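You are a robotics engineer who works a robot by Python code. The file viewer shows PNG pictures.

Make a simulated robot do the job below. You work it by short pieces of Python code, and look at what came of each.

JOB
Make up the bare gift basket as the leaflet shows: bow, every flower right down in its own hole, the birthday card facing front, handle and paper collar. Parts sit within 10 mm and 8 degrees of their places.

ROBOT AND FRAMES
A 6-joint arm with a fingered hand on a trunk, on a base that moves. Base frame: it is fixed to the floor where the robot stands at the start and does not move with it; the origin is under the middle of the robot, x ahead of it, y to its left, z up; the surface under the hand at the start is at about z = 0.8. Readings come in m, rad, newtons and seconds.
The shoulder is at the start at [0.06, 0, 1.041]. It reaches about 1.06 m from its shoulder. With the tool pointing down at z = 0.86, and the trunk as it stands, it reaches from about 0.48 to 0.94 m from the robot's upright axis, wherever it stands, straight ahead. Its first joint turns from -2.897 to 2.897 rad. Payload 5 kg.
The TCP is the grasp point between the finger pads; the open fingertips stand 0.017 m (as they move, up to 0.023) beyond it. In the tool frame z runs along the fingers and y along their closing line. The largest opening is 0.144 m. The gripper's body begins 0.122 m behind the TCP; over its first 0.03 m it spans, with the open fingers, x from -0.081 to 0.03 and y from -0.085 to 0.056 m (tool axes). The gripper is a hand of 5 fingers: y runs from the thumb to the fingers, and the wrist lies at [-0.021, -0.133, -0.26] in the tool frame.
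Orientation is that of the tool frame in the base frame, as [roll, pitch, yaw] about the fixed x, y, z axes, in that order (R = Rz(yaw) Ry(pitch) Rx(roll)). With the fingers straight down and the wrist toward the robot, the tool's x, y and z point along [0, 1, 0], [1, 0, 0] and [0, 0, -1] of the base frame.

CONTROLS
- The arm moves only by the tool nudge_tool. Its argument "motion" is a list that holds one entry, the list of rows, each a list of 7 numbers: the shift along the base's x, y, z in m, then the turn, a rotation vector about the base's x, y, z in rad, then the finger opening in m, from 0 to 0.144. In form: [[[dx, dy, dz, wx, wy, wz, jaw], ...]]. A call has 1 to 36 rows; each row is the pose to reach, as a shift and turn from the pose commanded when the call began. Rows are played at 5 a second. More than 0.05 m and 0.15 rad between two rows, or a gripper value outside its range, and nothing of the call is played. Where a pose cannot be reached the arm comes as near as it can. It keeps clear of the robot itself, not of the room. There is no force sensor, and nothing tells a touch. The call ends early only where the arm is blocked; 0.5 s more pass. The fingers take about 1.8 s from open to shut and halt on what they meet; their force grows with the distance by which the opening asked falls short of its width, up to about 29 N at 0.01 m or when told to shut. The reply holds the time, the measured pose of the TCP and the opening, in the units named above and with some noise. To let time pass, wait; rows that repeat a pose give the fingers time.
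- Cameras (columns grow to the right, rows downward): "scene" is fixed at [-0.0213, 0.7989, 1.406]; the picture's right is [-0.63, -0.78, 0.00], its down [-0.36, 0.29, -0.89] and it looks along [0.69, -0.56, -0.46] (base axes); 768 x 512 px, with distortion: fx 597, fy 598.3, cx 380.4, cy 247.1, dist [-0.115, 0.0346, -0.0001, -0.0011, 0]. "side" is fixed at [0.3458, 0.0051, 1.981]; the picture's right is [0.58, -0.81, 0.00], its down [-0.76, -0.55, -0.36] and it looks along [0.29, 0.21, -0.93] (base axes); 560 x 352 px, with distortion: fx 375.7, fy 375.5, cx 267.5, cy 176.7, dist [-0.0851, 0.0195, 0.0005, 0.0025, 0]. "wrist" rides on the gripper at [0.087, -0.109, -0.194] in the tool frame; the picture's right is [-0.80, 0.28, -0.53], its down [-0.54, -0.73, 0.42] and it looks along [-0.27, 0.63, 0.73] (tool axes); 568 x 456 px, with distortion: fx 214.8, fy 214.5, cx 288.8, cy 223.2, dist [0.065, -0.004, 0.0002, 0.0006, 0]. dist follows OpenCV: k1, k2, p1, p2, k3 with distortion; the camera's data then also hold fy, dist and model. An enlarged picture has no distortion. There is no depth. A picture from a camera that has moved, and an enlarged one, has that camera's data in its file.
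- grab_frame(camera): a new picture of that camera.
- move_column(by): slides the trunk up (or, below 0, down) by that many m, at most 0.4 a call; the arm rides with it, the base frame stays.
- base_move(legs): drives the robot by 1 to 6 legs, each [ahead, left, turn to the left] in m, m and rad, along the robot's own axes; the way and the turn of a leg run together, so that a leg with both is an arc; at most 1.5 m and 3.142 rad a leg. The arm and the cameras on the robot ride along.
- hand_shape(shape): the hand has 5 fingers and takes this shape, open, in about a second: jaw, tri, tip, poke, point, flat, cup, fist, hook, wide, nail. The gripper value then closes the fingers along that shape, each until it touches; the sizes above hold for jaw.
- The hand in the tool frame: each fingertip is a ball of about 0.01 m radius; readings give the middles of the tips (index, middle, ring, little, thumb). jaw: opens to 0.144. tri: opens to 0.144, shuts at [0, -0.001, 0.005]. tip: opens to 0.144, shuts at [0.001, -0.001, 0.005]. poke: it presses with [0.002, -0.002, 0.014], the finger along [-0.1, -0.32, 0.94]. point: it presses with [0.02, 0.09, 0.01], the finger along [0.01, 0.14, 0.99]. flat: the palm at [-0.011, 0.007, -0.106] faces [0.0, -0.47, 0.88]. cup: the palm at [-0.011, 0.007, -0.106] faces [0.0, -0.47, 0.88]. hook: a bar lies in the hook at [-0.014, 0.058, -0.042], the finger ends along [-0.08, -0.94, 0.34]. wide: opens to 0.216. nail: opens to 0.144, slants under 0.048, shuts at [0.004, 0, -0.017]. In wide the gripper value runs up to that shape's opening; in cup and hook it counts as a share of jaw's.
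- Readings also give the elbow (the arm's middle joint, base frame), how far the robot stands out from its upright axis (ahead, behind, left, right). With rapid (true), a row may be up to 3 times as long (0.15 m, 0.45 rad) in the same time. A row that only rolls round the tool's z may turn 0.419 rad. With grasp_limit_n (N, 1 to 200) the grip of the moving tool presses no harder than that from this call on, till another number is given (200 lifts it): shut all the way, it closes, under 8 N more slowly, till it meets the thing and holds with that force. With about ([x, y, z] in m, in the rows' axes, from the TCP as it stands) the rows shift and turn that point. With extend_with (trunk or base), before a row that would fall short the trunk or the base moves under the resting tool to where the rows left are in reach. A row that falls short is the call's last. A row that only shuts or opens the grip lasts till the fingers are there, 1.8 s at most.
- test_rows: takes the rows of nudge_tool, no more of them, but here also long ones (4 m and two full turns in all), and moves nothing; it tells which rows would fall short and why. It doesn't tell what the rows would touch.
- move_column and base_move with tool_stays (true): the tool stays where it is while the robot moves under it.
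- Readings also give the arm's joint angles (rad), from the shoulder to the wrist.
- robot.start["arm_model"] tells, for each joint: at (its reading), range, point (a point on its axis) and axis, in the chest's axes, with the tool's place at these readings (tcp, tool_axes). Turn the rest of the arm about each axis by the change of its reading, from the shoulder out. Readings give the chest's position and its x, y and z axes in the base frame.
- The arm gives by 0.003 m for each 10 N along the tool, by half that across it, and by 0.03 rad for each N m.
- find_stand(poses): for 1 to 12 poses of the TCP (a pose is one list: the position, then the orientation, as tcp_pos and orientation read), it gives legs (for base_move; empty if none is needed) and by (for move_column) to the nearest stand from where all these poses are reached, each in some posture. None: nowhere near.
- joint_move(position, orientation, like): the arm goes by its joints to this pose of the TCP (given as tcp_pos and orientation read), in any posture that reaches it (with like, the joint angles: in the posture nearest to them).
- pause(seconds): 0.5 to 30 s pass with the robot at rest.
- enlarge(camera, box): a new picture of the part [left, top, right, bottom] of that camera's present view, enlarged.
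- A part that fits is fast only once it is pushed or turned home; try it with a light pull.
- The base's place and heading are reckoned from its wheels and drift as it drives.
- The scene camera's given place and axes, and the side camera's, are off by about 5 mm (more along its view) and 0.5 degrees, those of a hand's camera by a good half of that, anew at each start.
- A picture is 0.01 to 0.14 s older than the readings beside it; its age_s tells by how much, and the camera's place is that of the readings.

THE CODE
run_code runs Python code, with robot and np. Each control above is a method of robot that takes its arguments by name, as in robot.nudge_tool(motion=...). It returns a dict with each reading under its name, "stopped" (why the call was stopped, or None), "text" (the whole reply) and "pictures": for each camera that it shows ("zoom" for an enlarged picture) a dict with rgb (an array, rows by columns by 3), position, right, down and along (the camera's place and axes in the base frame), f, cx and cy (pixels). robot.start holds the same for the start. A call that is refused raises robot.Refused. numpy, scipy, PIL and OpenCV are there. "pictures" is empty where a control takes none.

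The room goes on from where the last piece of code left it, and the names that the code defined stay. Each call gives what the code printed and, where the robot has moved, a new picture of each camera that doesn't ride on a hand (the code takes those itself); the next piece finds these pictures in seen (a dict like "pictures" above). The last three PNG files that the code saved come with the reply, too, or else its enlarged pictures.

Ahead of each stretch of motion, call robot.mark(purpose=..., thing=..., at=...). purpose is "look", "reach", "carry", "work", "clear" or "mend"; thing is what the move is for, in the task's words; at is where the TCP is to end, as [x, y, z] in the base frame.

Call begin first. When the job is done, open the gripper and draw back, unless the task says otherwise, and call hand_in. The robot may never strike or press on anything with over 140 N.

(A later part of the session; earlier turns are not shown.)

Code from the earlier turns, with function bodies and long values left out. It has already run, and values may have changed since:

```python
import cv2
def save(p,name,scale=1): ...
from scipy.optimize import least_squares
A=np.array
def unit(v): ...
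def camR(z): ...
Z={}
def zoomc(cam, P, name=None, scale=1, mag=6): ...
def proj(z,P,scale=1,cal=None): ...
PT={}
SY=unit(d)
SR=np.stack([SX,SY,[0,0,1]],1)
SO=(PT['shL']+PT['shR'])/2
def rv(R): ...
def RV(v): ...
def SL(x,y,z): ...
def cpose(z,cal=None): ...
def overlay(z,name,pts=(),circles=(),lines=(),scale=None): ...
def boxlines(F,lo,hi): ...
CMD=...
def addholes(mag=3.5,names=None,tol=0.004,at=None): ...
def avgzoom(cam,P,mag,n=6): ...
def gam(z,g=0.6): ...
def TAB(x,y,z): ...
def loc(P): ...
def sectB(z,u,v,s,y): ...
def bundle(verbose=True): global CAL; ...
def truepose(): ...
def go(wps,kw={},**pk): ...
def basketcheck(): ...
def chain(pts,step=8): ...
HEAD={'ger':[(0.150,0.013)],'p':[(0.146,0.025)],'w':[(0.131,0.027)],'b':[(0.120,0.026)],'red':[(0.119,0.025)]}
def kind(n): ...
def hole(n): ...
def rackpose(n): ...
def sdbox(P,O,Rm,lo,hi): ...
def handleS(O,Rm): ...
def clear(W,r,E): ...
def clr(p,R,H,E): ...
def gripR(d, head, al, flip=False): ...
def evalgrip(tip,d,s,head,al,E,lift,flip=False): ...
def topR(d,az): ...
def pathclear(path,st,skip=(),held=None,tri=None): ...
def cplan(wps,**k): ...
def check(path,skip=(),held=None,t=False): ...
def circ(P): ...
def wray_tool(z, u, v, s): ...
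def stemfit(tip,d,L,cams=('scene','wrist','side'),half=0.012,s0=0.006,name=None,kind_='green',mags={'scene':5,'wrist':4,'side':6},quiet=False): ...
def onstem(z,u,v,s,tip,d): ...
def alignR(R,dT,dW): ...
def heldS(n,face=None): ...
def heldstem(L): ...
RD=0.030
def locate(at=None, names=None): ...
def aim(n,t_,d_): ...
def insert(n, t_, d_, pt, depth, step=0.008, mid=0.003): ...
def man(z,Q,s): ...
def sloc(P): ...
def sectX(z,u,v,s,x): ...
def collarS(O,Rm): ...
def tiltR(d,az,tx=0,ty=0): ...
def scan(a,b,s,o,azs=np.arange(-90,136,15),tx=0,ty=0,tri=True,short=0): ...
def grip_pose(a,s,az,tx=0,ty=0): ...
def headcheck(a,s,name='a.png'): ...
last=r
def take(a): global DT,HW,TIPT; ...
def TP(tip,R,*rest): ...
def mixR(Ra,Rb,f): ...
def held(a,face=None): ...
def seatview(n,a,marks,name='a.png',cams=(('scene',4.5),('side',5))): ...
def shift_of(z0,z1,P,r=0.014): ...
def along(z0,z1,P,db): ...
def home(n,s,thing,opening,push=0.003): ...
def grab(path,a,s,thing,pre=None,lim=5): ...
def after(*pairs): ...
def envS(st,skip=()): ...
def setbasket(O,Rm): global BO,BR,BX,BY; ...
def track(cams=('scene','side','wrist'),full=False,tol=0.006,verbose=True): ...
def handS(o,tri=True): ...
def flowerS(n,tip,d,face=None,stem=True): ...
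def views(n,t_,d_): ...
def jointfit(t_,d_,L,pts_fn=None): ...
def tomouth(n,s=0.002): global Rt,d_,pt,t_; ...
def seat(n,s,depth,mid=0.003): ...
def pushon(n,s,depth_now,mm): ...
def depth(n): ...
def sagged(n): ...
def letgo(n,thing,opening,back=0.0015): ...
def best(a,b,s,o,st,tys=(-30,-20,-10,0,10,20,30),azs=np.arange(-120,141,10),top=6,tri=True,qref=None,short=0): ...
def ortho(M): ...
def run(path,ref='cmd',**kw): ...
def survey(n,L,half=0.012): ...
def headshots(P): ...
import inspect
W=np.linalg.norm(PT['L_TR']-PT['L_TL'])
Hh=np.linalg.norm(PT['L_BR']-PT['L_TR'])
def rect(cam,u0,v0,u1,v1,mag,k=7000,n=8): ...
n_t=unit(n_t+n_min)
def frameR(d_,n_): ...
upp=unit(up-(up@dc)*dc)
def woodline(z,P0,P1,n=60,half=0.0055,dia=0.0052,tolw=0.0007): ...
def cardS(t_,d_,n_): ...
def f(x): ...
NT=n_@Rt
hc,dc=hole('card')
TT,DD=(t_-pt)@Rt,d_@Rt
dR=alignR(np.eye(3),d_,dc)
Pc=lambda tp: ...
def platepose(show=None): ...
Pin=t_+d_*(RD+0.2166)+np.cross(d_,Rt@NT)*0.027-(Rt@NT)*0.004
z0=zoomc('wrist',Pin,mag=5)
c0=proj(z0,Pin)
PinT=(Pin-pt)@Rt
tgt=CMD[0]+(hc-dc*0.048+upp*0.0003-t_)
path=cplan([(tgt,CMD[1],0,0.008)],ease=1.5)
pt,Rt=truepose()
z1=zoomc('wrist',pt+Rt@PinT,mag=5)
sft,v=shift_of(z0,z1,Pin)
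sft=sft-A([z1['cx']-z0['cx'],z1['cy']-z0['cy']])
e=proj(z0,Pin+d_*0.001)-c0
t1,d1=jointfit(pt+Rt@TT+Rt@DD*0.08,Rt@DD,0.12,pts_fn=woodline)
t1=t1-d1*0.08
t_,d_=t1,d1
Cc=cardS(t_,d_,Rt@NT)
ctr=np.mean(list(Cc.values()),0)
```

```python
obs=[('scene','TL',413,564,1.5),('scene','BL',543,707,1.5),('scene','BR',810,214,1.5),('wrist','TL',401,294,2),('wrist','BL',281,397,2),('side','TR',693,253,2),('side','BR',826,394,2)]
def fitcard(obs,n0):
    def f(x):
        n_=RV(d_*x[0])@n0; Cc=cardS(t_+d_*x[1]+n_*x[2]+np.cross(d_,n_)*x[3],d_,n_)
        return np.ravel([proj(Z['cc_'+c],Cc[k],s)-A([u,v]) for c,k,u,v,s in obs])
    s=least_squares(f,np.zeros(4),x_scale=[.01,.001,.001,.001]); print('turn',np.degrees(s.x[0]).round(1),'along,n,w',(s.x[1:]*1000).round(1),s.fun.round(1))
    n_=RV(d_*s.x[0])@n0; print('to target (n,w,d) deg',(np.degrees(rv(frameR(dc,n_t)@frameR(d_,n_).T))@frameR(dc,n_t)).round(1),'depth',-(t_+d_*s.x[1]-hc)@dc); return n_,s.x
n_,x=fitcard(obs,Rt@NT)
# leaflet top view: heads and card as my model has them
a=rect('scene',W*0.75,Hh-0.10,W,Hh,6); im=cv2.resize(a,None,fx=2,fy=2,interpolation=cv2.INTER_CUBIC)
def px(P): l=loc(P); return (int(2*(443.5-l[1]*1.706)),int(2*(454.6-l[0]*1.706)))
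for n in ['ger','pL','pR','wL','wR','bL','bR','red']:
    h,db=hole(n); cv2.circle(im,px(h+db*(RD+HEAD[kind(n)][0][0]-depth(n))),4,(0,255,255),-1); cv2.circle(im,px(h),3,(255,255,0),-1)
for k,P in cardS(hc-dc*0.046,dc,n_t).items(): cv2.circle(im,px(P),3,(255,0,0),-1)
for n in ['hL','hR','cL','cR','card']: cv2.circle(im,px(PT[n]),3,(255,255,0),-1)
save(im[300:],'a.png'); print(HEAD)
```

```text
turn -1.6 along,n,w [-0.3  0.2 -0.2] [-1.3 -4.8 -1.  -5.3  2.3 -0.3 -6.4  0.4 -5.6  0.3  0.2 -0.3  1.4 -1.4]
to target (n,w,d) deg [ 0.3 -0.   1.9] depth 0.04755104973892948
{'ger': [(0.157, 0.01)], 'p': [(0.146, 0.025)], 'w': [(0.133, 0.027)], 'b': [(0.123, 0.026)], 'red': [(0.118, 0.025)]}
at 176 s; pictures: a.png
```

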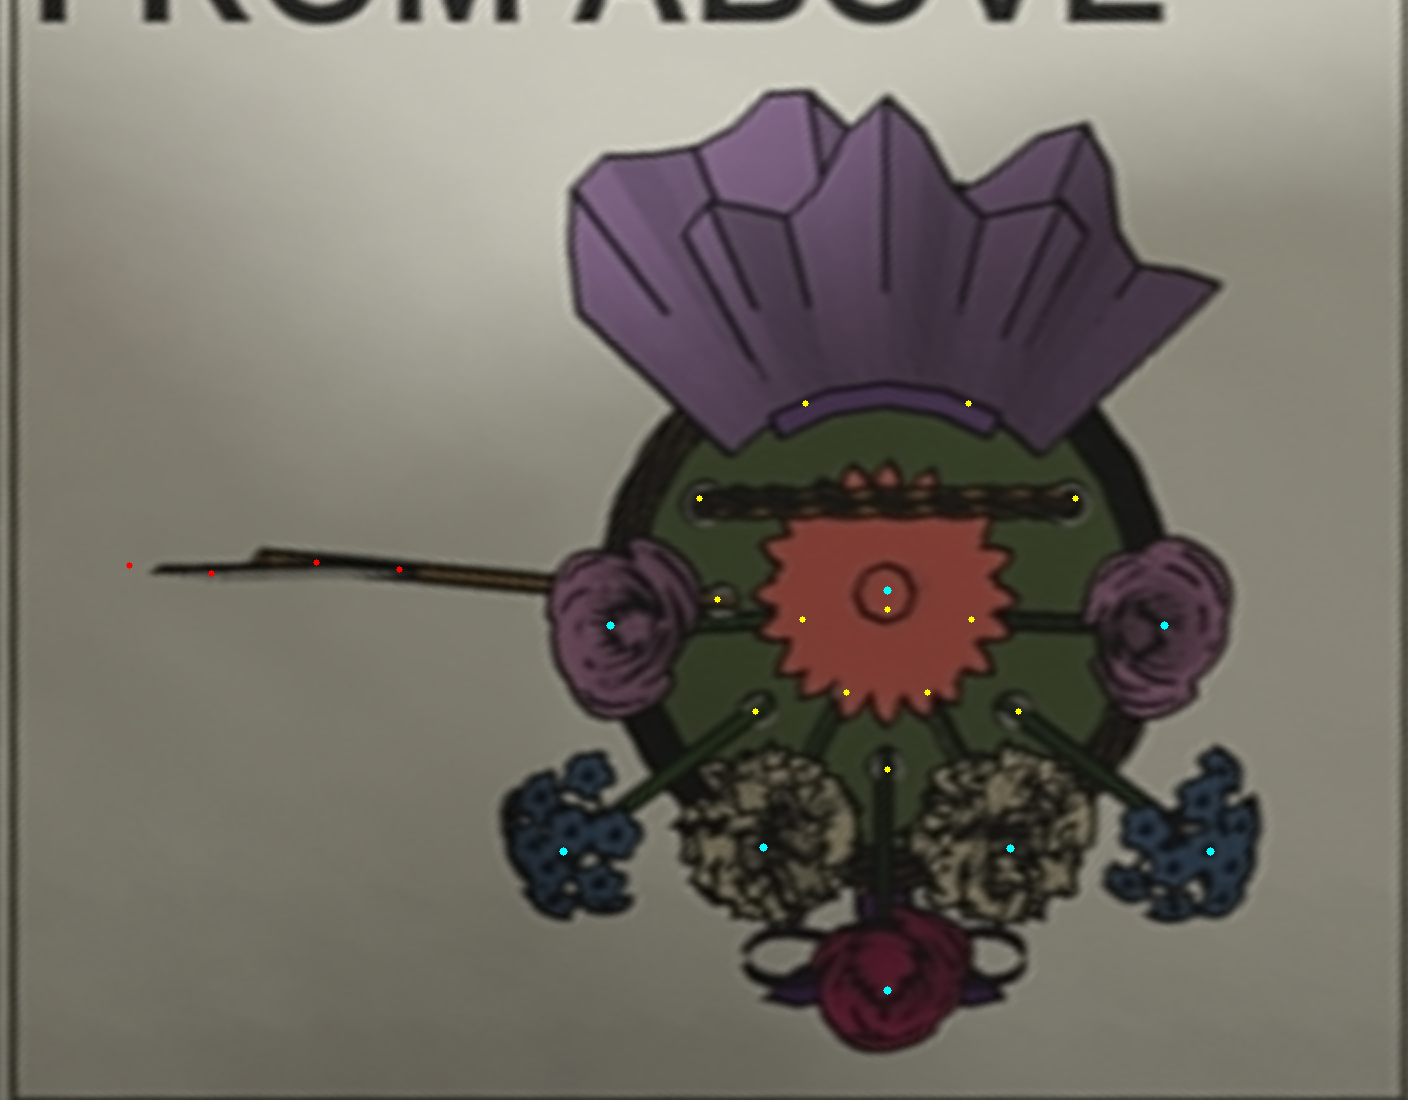

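```python
Pm=ctr+np.cross(d_,n_)*0.0
Pq=cardS(t_,d_,n_)['BL']; a0=[zoomc('scene',Pq,mag=6),zoomc('side',cardS(t_,d_,n_)['BR'],mag=6)]
dR=RV(dc*np.radians(1.9)); ax=t_+d_*0.24
go([(ax+dR@(CMD[0]-ax)-dc*0.002,dR@CMD[1],0,0.002)],ease=0.7); track(); print(last['fingertips'])
for cam,mag,nm in [('scene',9,'a.png'),('wrist',4,'b.png'),('side',9,'c.png')]:
    z=avgzoom(cam,ctr,mag,4); Z['cc_'+cam]=z; overlay(gam(z,.8),nm,pts=list(cardS(t_,d_,dR@n_).values()))
```

```text
t 177.2 p [0.6699, 0.1856, 1.0289] o [3.107, 0.713, 1.745] open 0.0014 tips [0.0121, 0.007, 0.0056] [-0.0006, -0.0116, 0.0034] q [-0.607, 0.318, 0.0, 1.663, -1.382, 1.138, 0.422] chest [0.0004, 0.0014, 1.0407]  
  err mm [-0.9  1.   0.9] mrad [ 2.  3. -1.] | meas-cmd [-0.9  1.   0.9] [ 2.  3. -1.] rows 2
track [('sc', 'cL'), ('sc', 'cR')] rms 0.01 | basket from start: mm [0.4 3.6 0. ] deg [ 0.06  0.05 -3.15]
[[0.0121, 0.007, 0.0056], [-0.0129, 0.0079, 0.0051], [-0.035, -0.0063, -0.0914], [-0.0523, -0.0077, -0.0976], [-0.0006, -0.0116, 0.0034]]
at 177 s; pictures: scene, side, a.png, b.png, c.png
```

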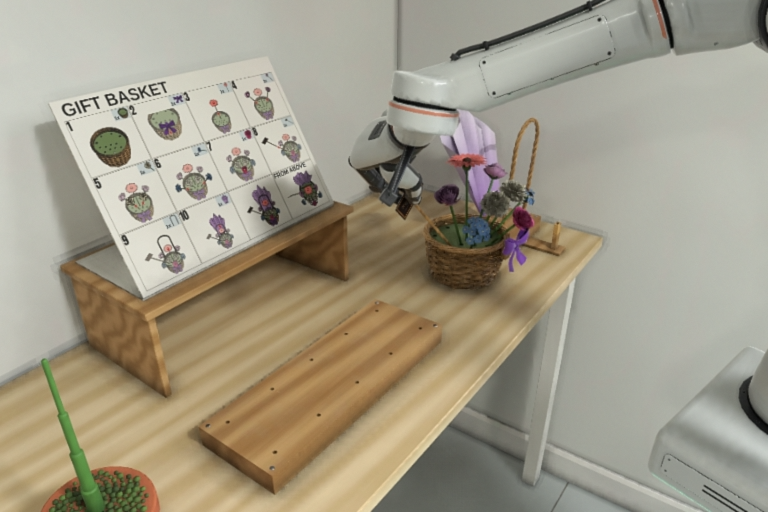

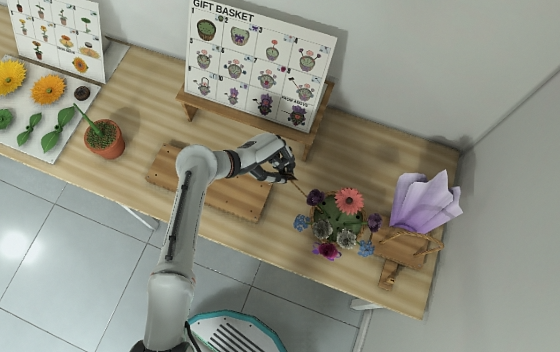

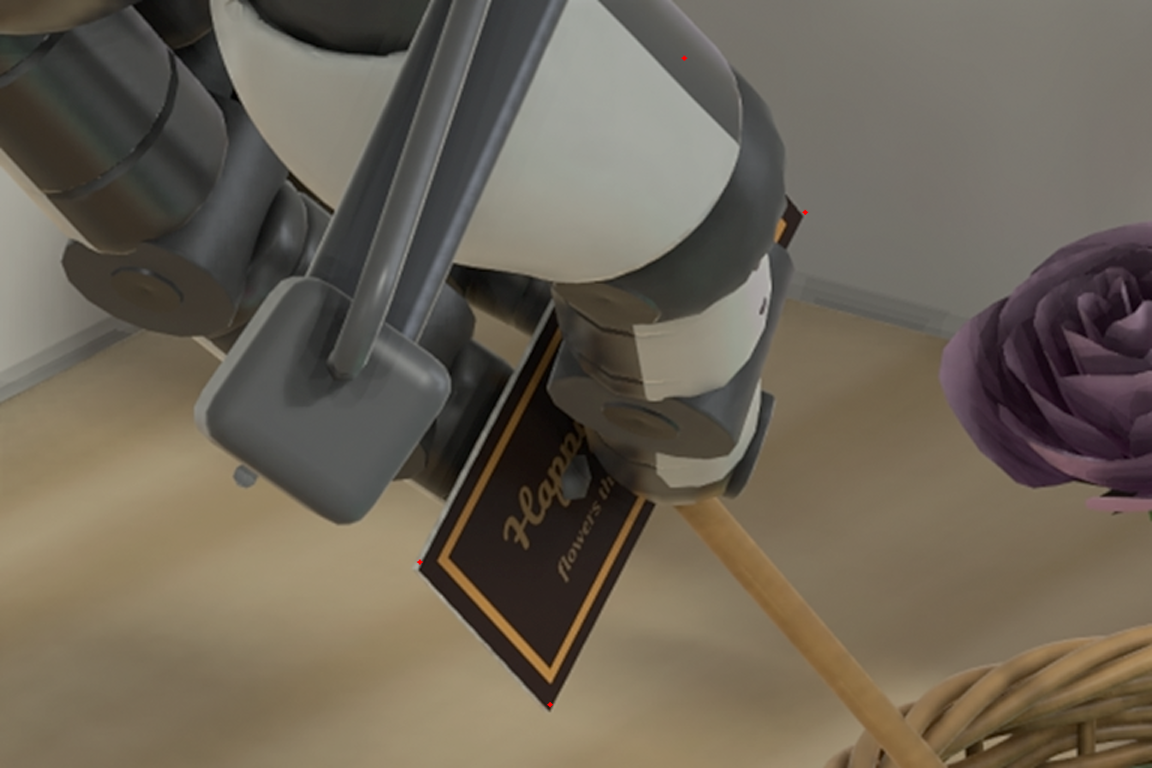

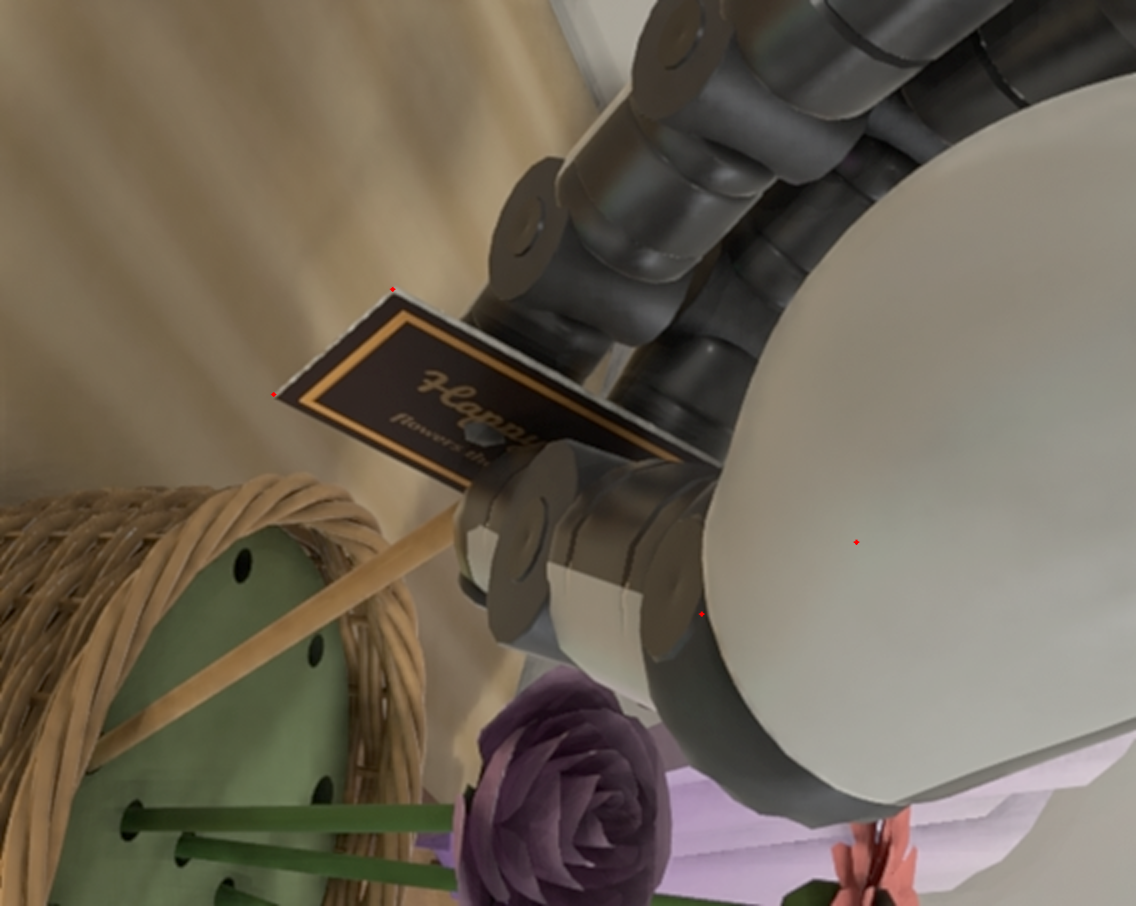

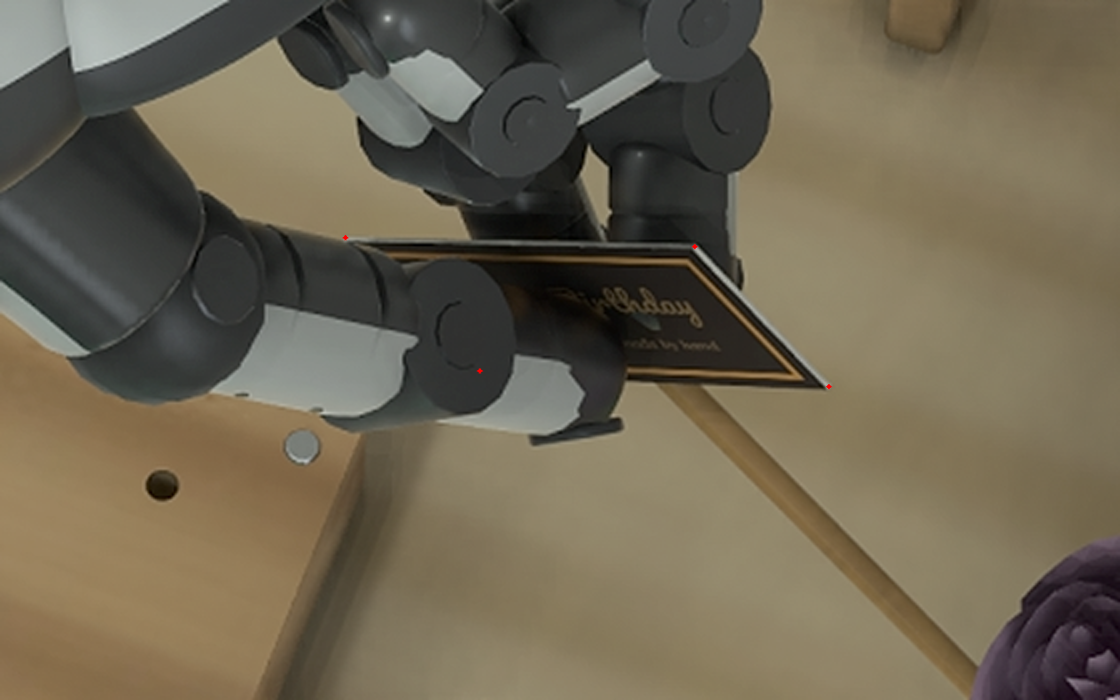

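```python
n_=dR@n_
letgo('card','birthday card',0.036)
for cam,mag,nm in [('scene',7,'a.png'),('wrist',3.5,'b.png'),('side',8,'c.png')]:
    z=avgzoom(cam,ctr-d_*0.01,mag,4); Z['cc_'+cam]=z; overlay(gam(z,.8),nm,pts=list(cardS(t_,d_,n_).values()))
```

```text
t 178.9 p [0.6705, 0.1847, 1.0287] o [3.104, 0.716, 1.743] open 0.0356 tips [0.013, 0.0278, 0.0044] [-0.001, -0.0293, 0.0048] q [-0.607, 0.319, 0.0, 1.665, -1.386, 1.14, 0.426] chest [0.0005, 0.0013, 1.0407]  
  err mm [-0.3  0.1  0.7] mrad [-1.  1. -1.] | meas-cmd [-0.3  0.1  0.7] [-1.  1. -1.] rows 1
track [('sc', 'cL'), ('sc', 'cR'), ('wr', 'cR')] rms 0.06 | basket from start: mm [0.4 3.6 0. ] deg [ 0.06  0.05 -3.16]
at 179 s; pictures: scene, side, a.png, b.png, c.png
```

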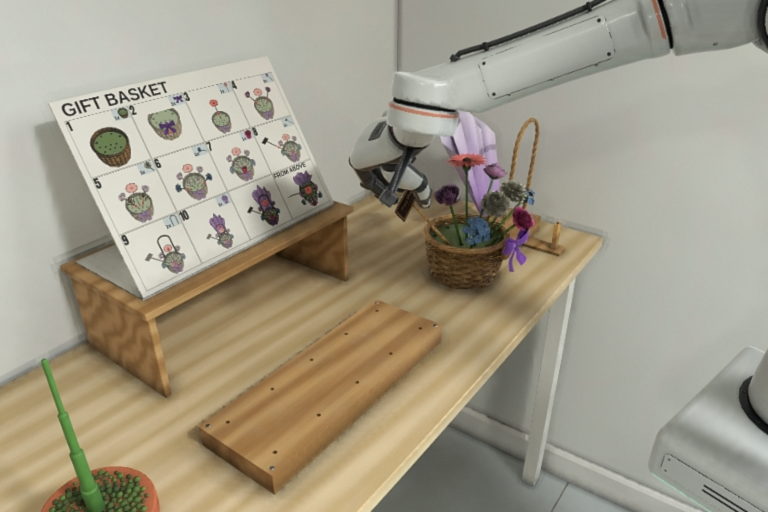

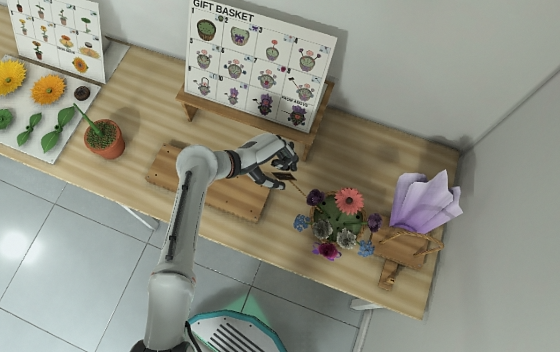

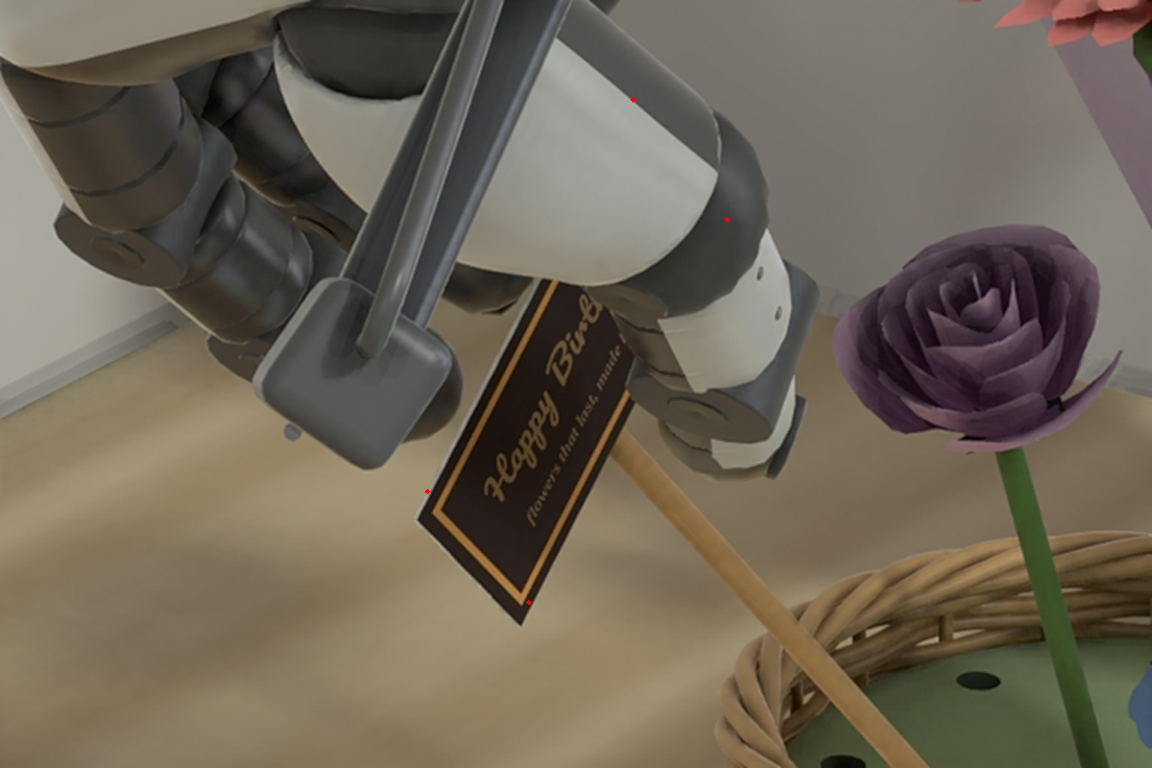

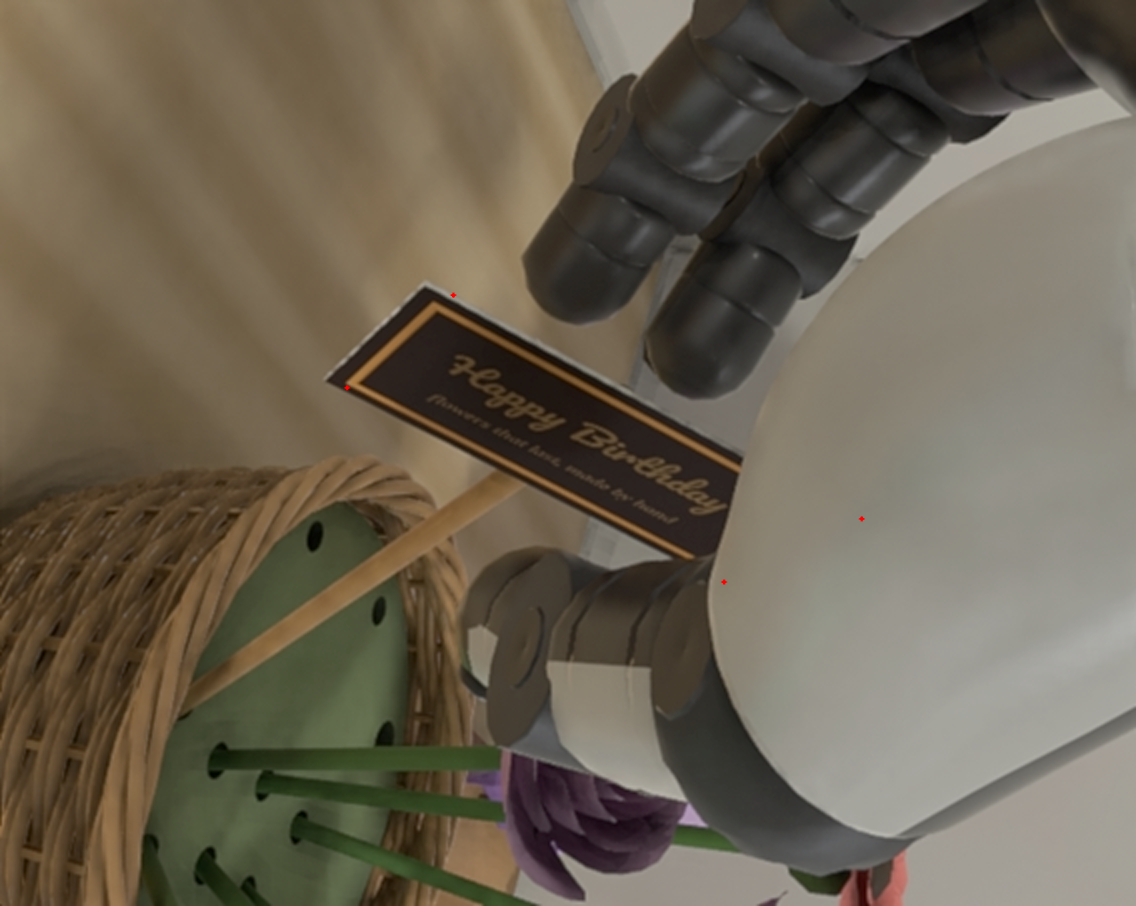

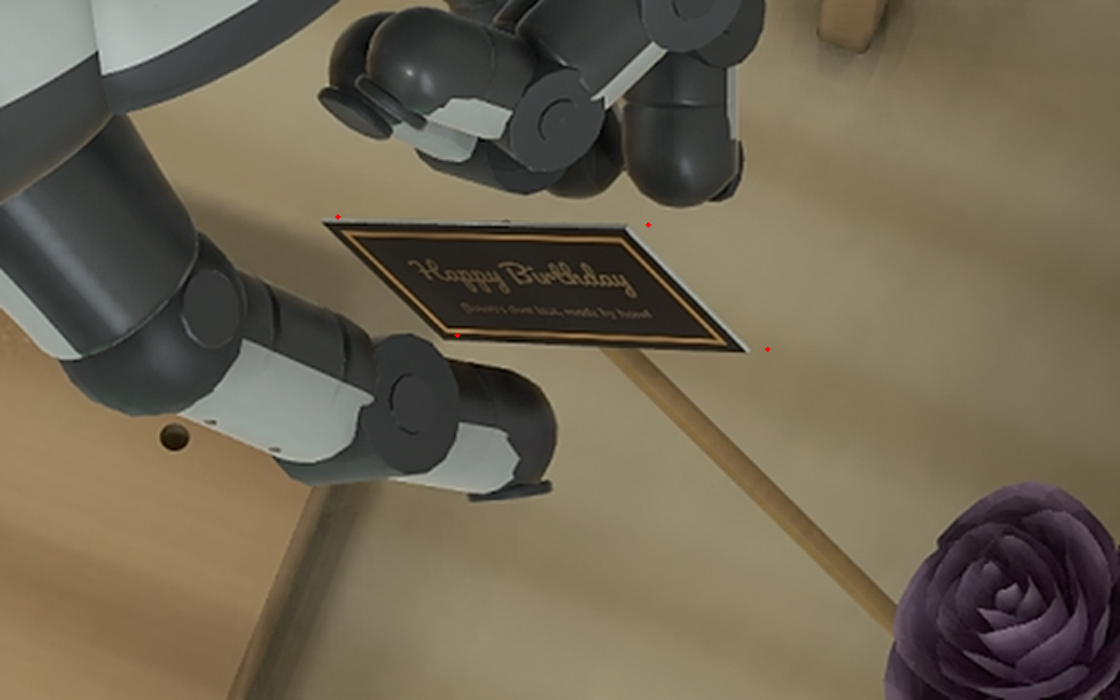

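```python
print(loc(SO),loc(SL(-16,0,240)),loc(SL(64,0,0)))
z=avgzoom('scene',SL(30,0,130),3.2,4); Z['sc_h']=z; S_=handleS(SL(-1.5,0,0),RV(-SY*0.062)@SR); overlay(gam(z,.8),'a.png',pts=S_[::3,:3],scale=1.8)
z=avgzoom('side',SL(30,0,100),3.2,4); Z['si_h']=z; overlay(gam(z,.8),'b.png',pts=S_[::3,:3],scale=2.4)
z=avgzoom('side',SL(20,0,10),6,6); overlay(gam(z,.7),'c.png',pts=[SL(0,54.7,0),SL(0,-54.7,0),SL(64,24,0),SL(64,-24,0)],scale=2.4)
```

```text
[  -0.1 -206.3  -42.4] [ -16.3 -206.6  197.6] [  63.8 -204.   -42.4]
at 179 s; pictures: a.png, b.png, c.png
```

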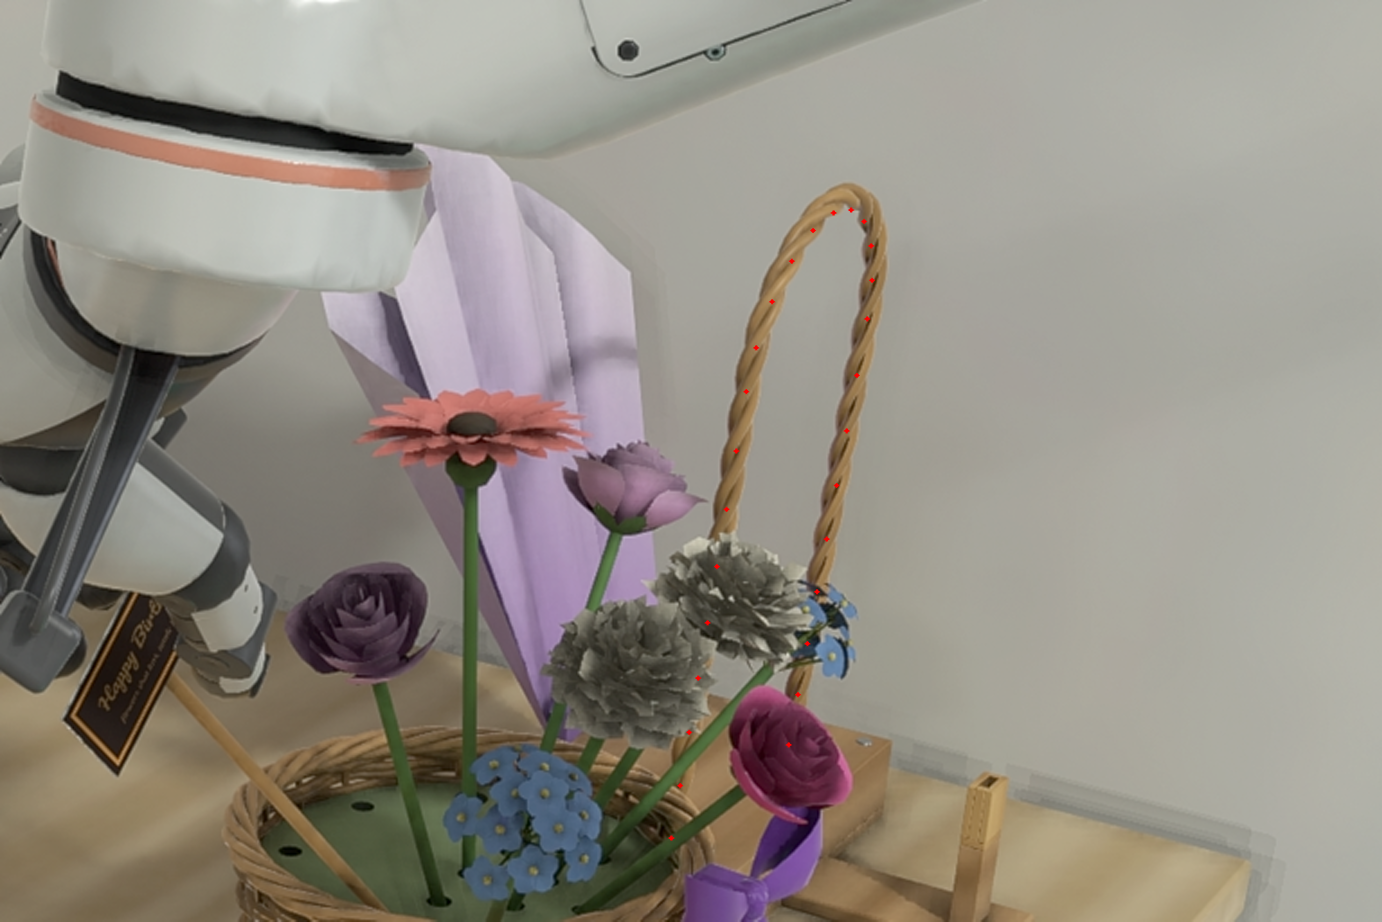

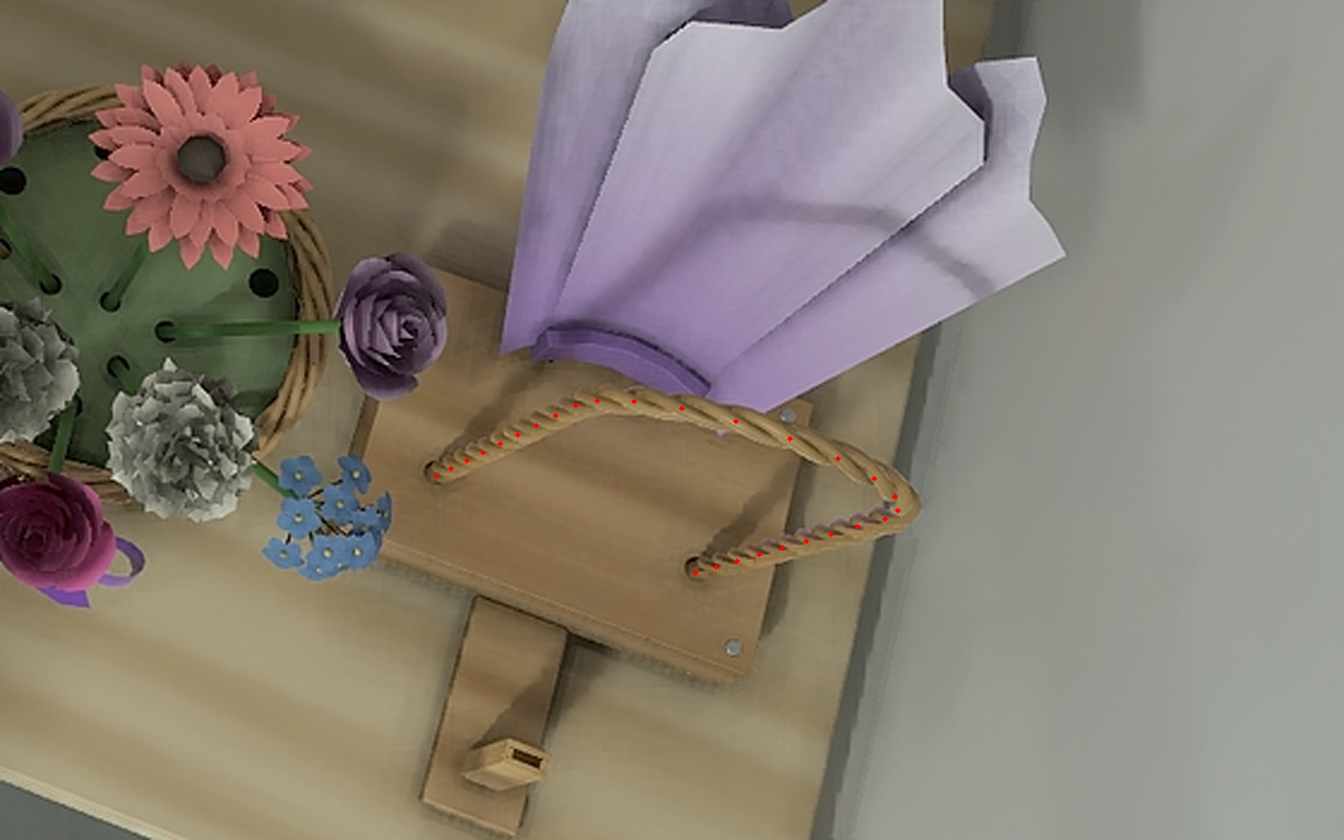

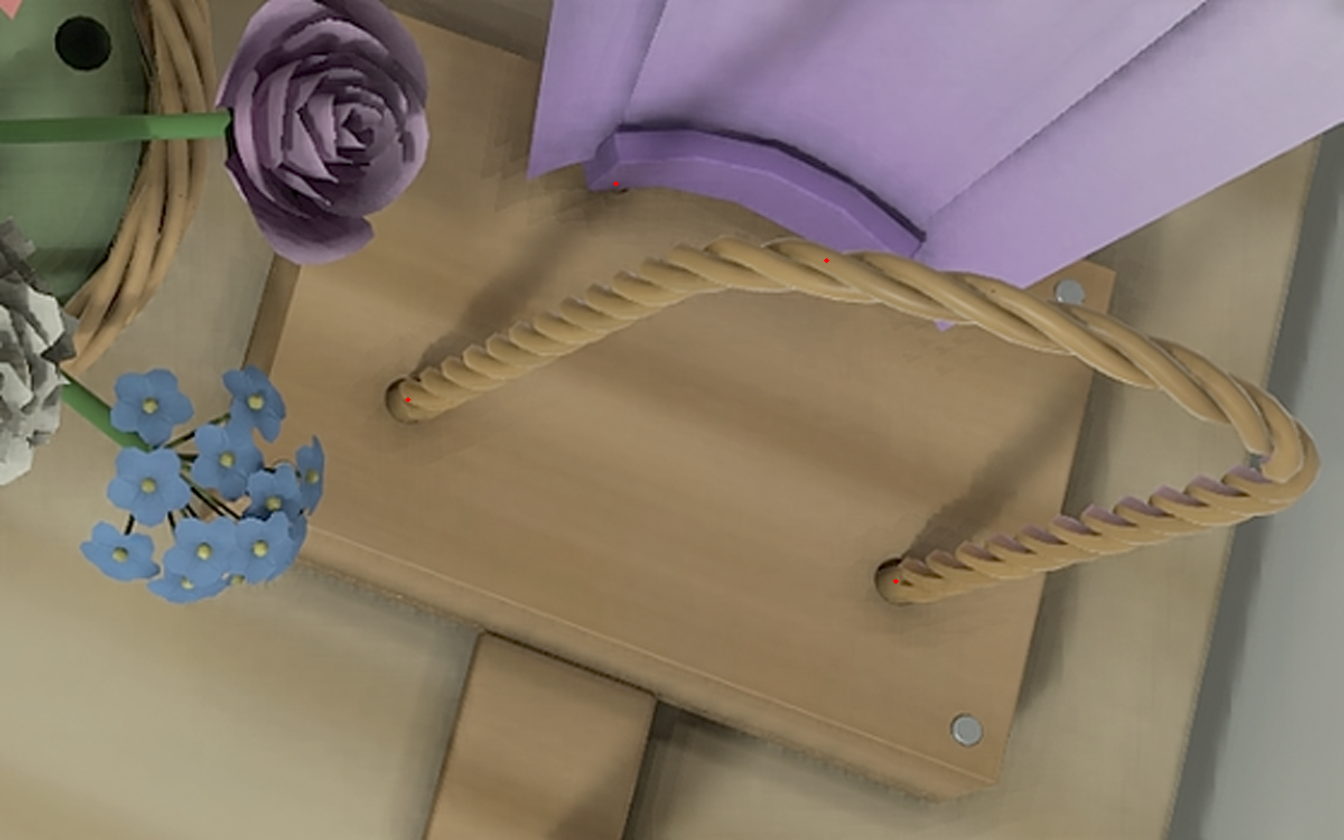

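```python
def hcurve(z1,b,z0=0.0,n=60):
    t=np.linspace(0,np.pi,n); zz=np.linspace(z0,z1,n)
    return np.r_[np.c_[0*zz,0*zz+.0547,zz],np.c_[0*t,.0547*np.cos(t),z1+b*np.sin(t)][1:-1],np.c_[0*zz,0*zz-.0547,zz[::-1]]]
def ropepts(z,Cw,half=0.011,wr=(0.007,0.0135),th=0.33):
    im=cv2.GaussianBlur(z['rgb'].astype(np.float32),(0,0),1); sc=(im[...,0]-im[...,2])/(im.mean(2)+10); sc[im[...,1]>im[...,0]]=0; sc[im[...,1]<0.62*im[...,0]]=0
    uv=proj(z,Cw); tg=np.gradient(uv,axis=0); o,_=cpose(z); out=[]
    for P,c,t in zip(Cw,uv,tg):
        t=unit(t); nn=A([-t[1],t[0]]); k=z['f']/((P-o)@camR(z)[:,2]); ss=np.arange(-half*k,half*k,.25); xy=c+ss[:,None]*nn
        if xy.min()<1 or xy[:,0].max()>im.shape[1]-2 or xy[:,1].max()>im.shape[0]-2: continue
        v=cv2.remap(sc,xy[None,:,0].astype(np.float32),xy[None,:,1].astype(np.float32),cv2.INTER_LINEAR)[0]; m=np.where(v>th)[0]
        if len(m)<4 or m[0]==0 or m[-1]==len(ss)-1: continue
        w=(m[-1]-m[0])*.25/k
        if wr[0]<w<wr[1]: out.append(np.r_[c+nn*(ss[m[0]]+ss[m[-1]])/2,w])
    return A(out)
def cdist(z,Cw,pts):
    uv=proj(z,Cw); a,b=uv[:-1],uv[1:]; e=b-a; t=np.clip(((pts[:,None]-a)*e).sum(2)/((e*e).sum(1)+1e-9),0,1); D=pts[:,None]-(a+t[...,None]*e); dd=np.linalg.norm(D,axis=2); i=dd.argmin(1); k=np.arange(len(pts))
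    return dd[k,i]*np.sign(np.cross(e[i],D[k,i]))
sc,si=Z['sc_h'],Z['si_h']
def hw(x): return SL(0,0,0)+A([x[0],x[1],0])@SR.T+hcurve(x[5],x[6])@(SR@RV(x[2:5])).T
x=A([-.0015,0,0,-.062,0,.19,.055])
sp=A(man(si,[(470,456),(520,432),(575,406),(625,397),(690,408),(760,424),(830,452),(880,477),(850,532),(790,547),(725,565)],2.4)[1])
for it in range(2):
    rp=ropepts(sc,hw(x)); s=least_squares(lambda x:np.r_[cdist(sc,hw(x),rp[:,:2]),cdist(si,hw(x),sp)*1.5,x[:2]/0.002,x[2]/0.003,x[4]/0.01],x,loss='soft_l1',x_scale=.001); x=s.x
print(len(rp),np.median(rp[:,2]),x,np.sqrt(np.mean(s.fun**2)))
HX=x.copy(); apex=hw(x)[88:90].mean(0); print(sloc(apex),apex)
overlay(gam(sc,.8),'a.png',pts=hw(x)[::4],scale=1.8)
# leaflet's picture of the parts
a=rect('scene',W*0.17,Hh-0.09,W*.26,Hh-0.062,6,k=20000); b=rect('scene',W*0.42,Hh-0.09,W*.51,Hh-0.062,6,k=20000); save(np.hstack([a[:,:700],b[:,:700]]),'b.png')
```

```text
119 0.008391631603559406 [-0.0009 -0.0001  0.0003 -0.0663 -0.0017  0.1913  0.054 ] 0.5737517070718239
[-17.1  -0.2 244.7] [ 0.7264 -0.2019  1.0775]
at 179 s; pictures: a.png, b.png
```

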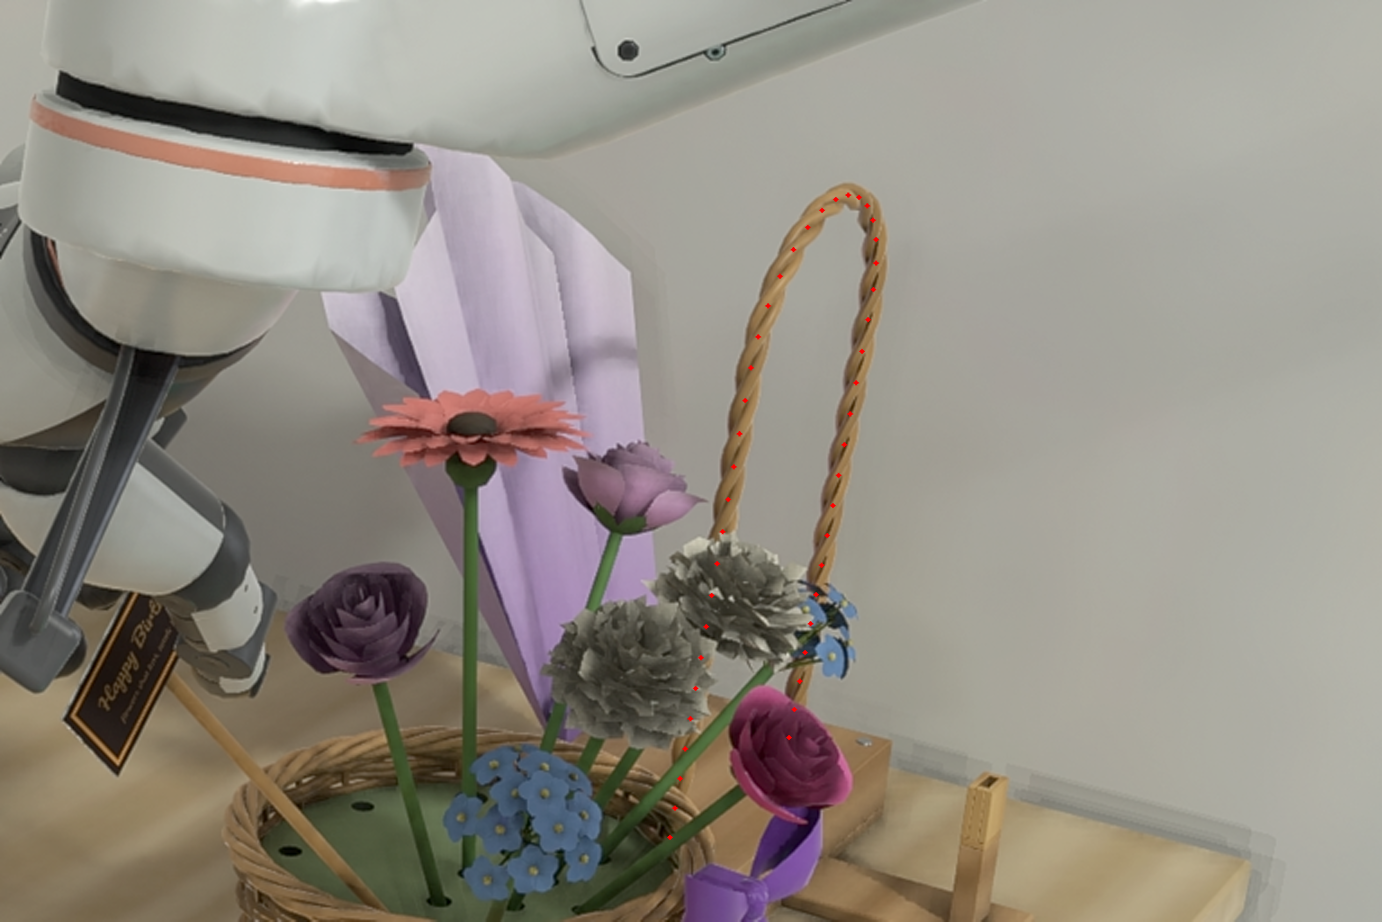

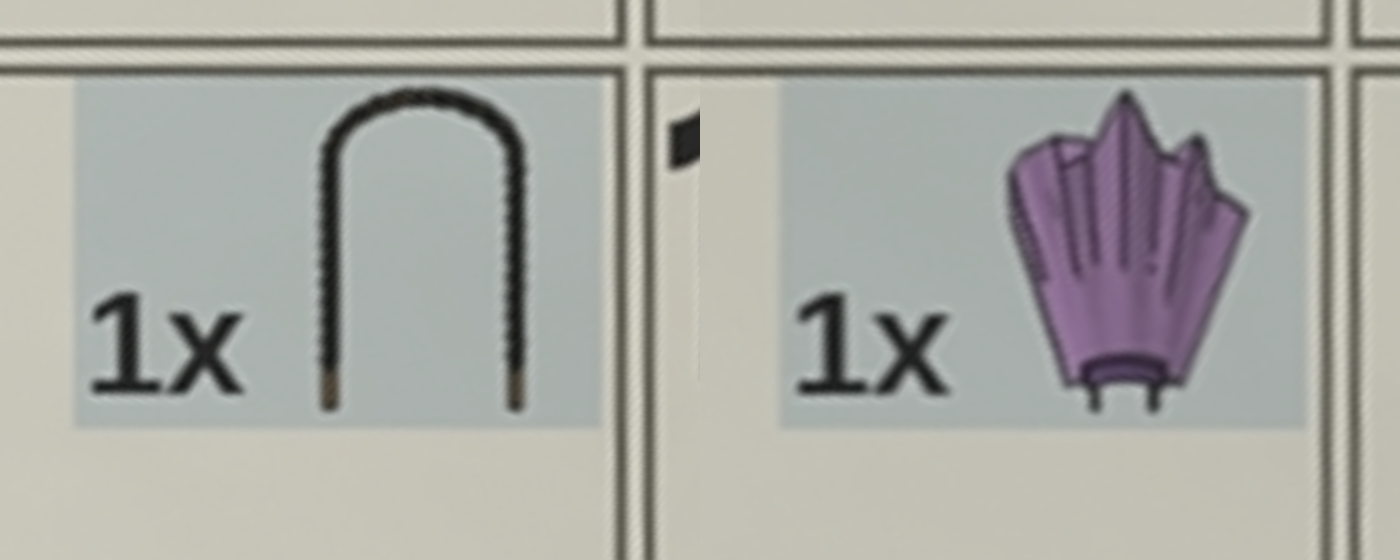

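```python
def handleS(O,Rm):
    Cw=hcurve(.1913,.054,-0.0,n=26); return np.c_[O+Cw@Rm.T,np.full(len(Cw),.0053)]
Rh=SR@RV(HX[2:5]); Oh=SL(0,0,0)+A([HX[0],HX[1],0])@SR.T; dh=Rh[:,2]
Rg=np.stack([np.cross(Rh[:,0],-dh),Rh[:,0],-dh],1); pg=apex-Rg@A([0,-0.0008,0.0035])
p0,R0=CMD[0].copy(),CMD[1].copy()
wps=[(p0+dc*0.048,R0,0.036,0.018),(A([0.675,0.15,1.135]),mixR(R0,Rg,0.35),0.04),(A([0.71,-0.12,1.15]),mixR(R0,Rg,0.95),0.042),(pg+dh*0.045,Rg,0.042,0.028),(pg,Rg,0.042,0.014)]
path=cplan(wps); check(path,t=True); print(A([loc(p) for p,R,j in path]).round(0)[:10])
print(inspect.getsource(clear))
```

```text
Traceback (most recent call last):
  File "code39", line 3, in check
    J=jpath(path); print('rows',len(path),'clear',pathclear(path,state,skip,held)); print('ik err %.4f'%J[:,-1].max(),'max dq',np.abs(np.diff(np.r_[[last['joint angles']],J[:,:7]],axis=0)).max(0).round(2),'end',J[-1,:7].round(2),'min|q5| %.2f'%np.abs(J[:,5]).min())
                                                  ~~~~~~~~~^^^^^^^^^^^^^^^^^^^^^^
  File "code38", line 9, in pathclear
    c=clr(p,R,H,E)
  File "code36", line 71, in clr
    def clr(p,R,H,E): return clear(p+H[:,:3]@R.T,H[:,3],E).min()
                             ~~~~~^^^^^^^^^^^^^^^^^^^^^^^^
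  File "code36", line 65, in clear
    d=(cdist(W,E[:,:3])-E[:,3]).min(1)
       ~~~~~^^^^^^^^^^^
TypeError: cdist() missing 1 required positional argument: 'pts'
at 179 s; pictures: none, as the robot has not moved
```

```python
curved=cdist
from scipy.spatial.distance import cdist
check(path,t=True); print(A([loc(p) for p,R,j in path]).round(0)[:10])
```

```text
rows 22 clear [9, 8, 11, 20, 27, 34, 51, 69, 80, 76, 76, 78, 83, 85, 67, 51, 39, 31, 22, 16, 15, 15]
ik err 0.0000 max dq [0.1  0.07 0.   0.07 0.17 0.08 0.17] end [ 0.46  0.41  0.    1.3   0.27  1.1  -1.24] min|q5| 0.88
every row is in reach
[[ 14. 185. 156.]
 [ 15. 194. 165.]
 [ 16. 204. 179.]
 [ 16. 203. 196.]
 [ 14. 184. 220.]
 [ 11. 161. 244.]
 [  9. 132. 258.]
 [  6.  99. 262.]
 [  2.  65. 264.]
 [ -1.  31. 266.]]
at 179 s; pictures: scene, side
```

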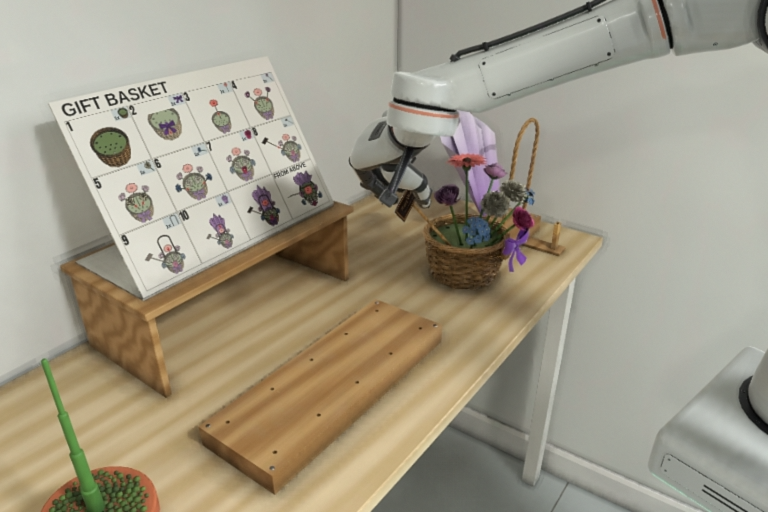

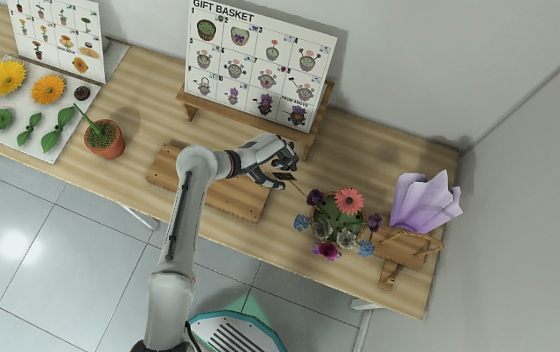

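```python
robot.mark(purpose='reach',thing='handle',at=pg.tolist())
r=run(path); track()
z1=zoomc('scene',apex,mag=8); z2=zoomc('wrist',apex,mag=4)
save(np.hstack([z1['rgb'],cv2.resize(z2['rgb'],(642,512))]),'a.png')
z=avgzoom('side',ctr,8,4); overlay(gam(z,.8),'b.png',pts=list(cardS(t_,d_,n_).values()),scale=1.5)
z=zoomc('wrist',SL(30,0,30),mag=2.5); overlay(gam(z,.8),'c.png',pts=list(hw(HX)[::6])+[SL(64,24,0),SL(64,-24,0)])
```

```text
t 184.2 p [0.7277, -0.2013, 1.0806] o [3.076, -0.003, 1.827] open 0.0435 tips [0.0126, 0.0314, 0.0054] [-0.0003, -0.0317, 0.0043] q [0.459, 0.407, 0.0, 1.302, 0.264, 1.1, -1.236] chest [0.0018, -0.0009, 1.0409]  
  err mm [ 0.8  0.4 -0.5] mrad [2. 1. 0.] | meas-cmd [ 0.8  0.4 -0.5] [2. 1. 0.] rows 22
track [('sc', 'cL'), ('sc', 'cR'), ('wr', 'cL'), ('wr', 'cR')] rms 0.15 | basket from start: mm [0.3 3.5 0. ] deg [ 0.06  0.05 -3.06]
at 184 s; pictures: scene, side, a.png, b.png, c.png
```

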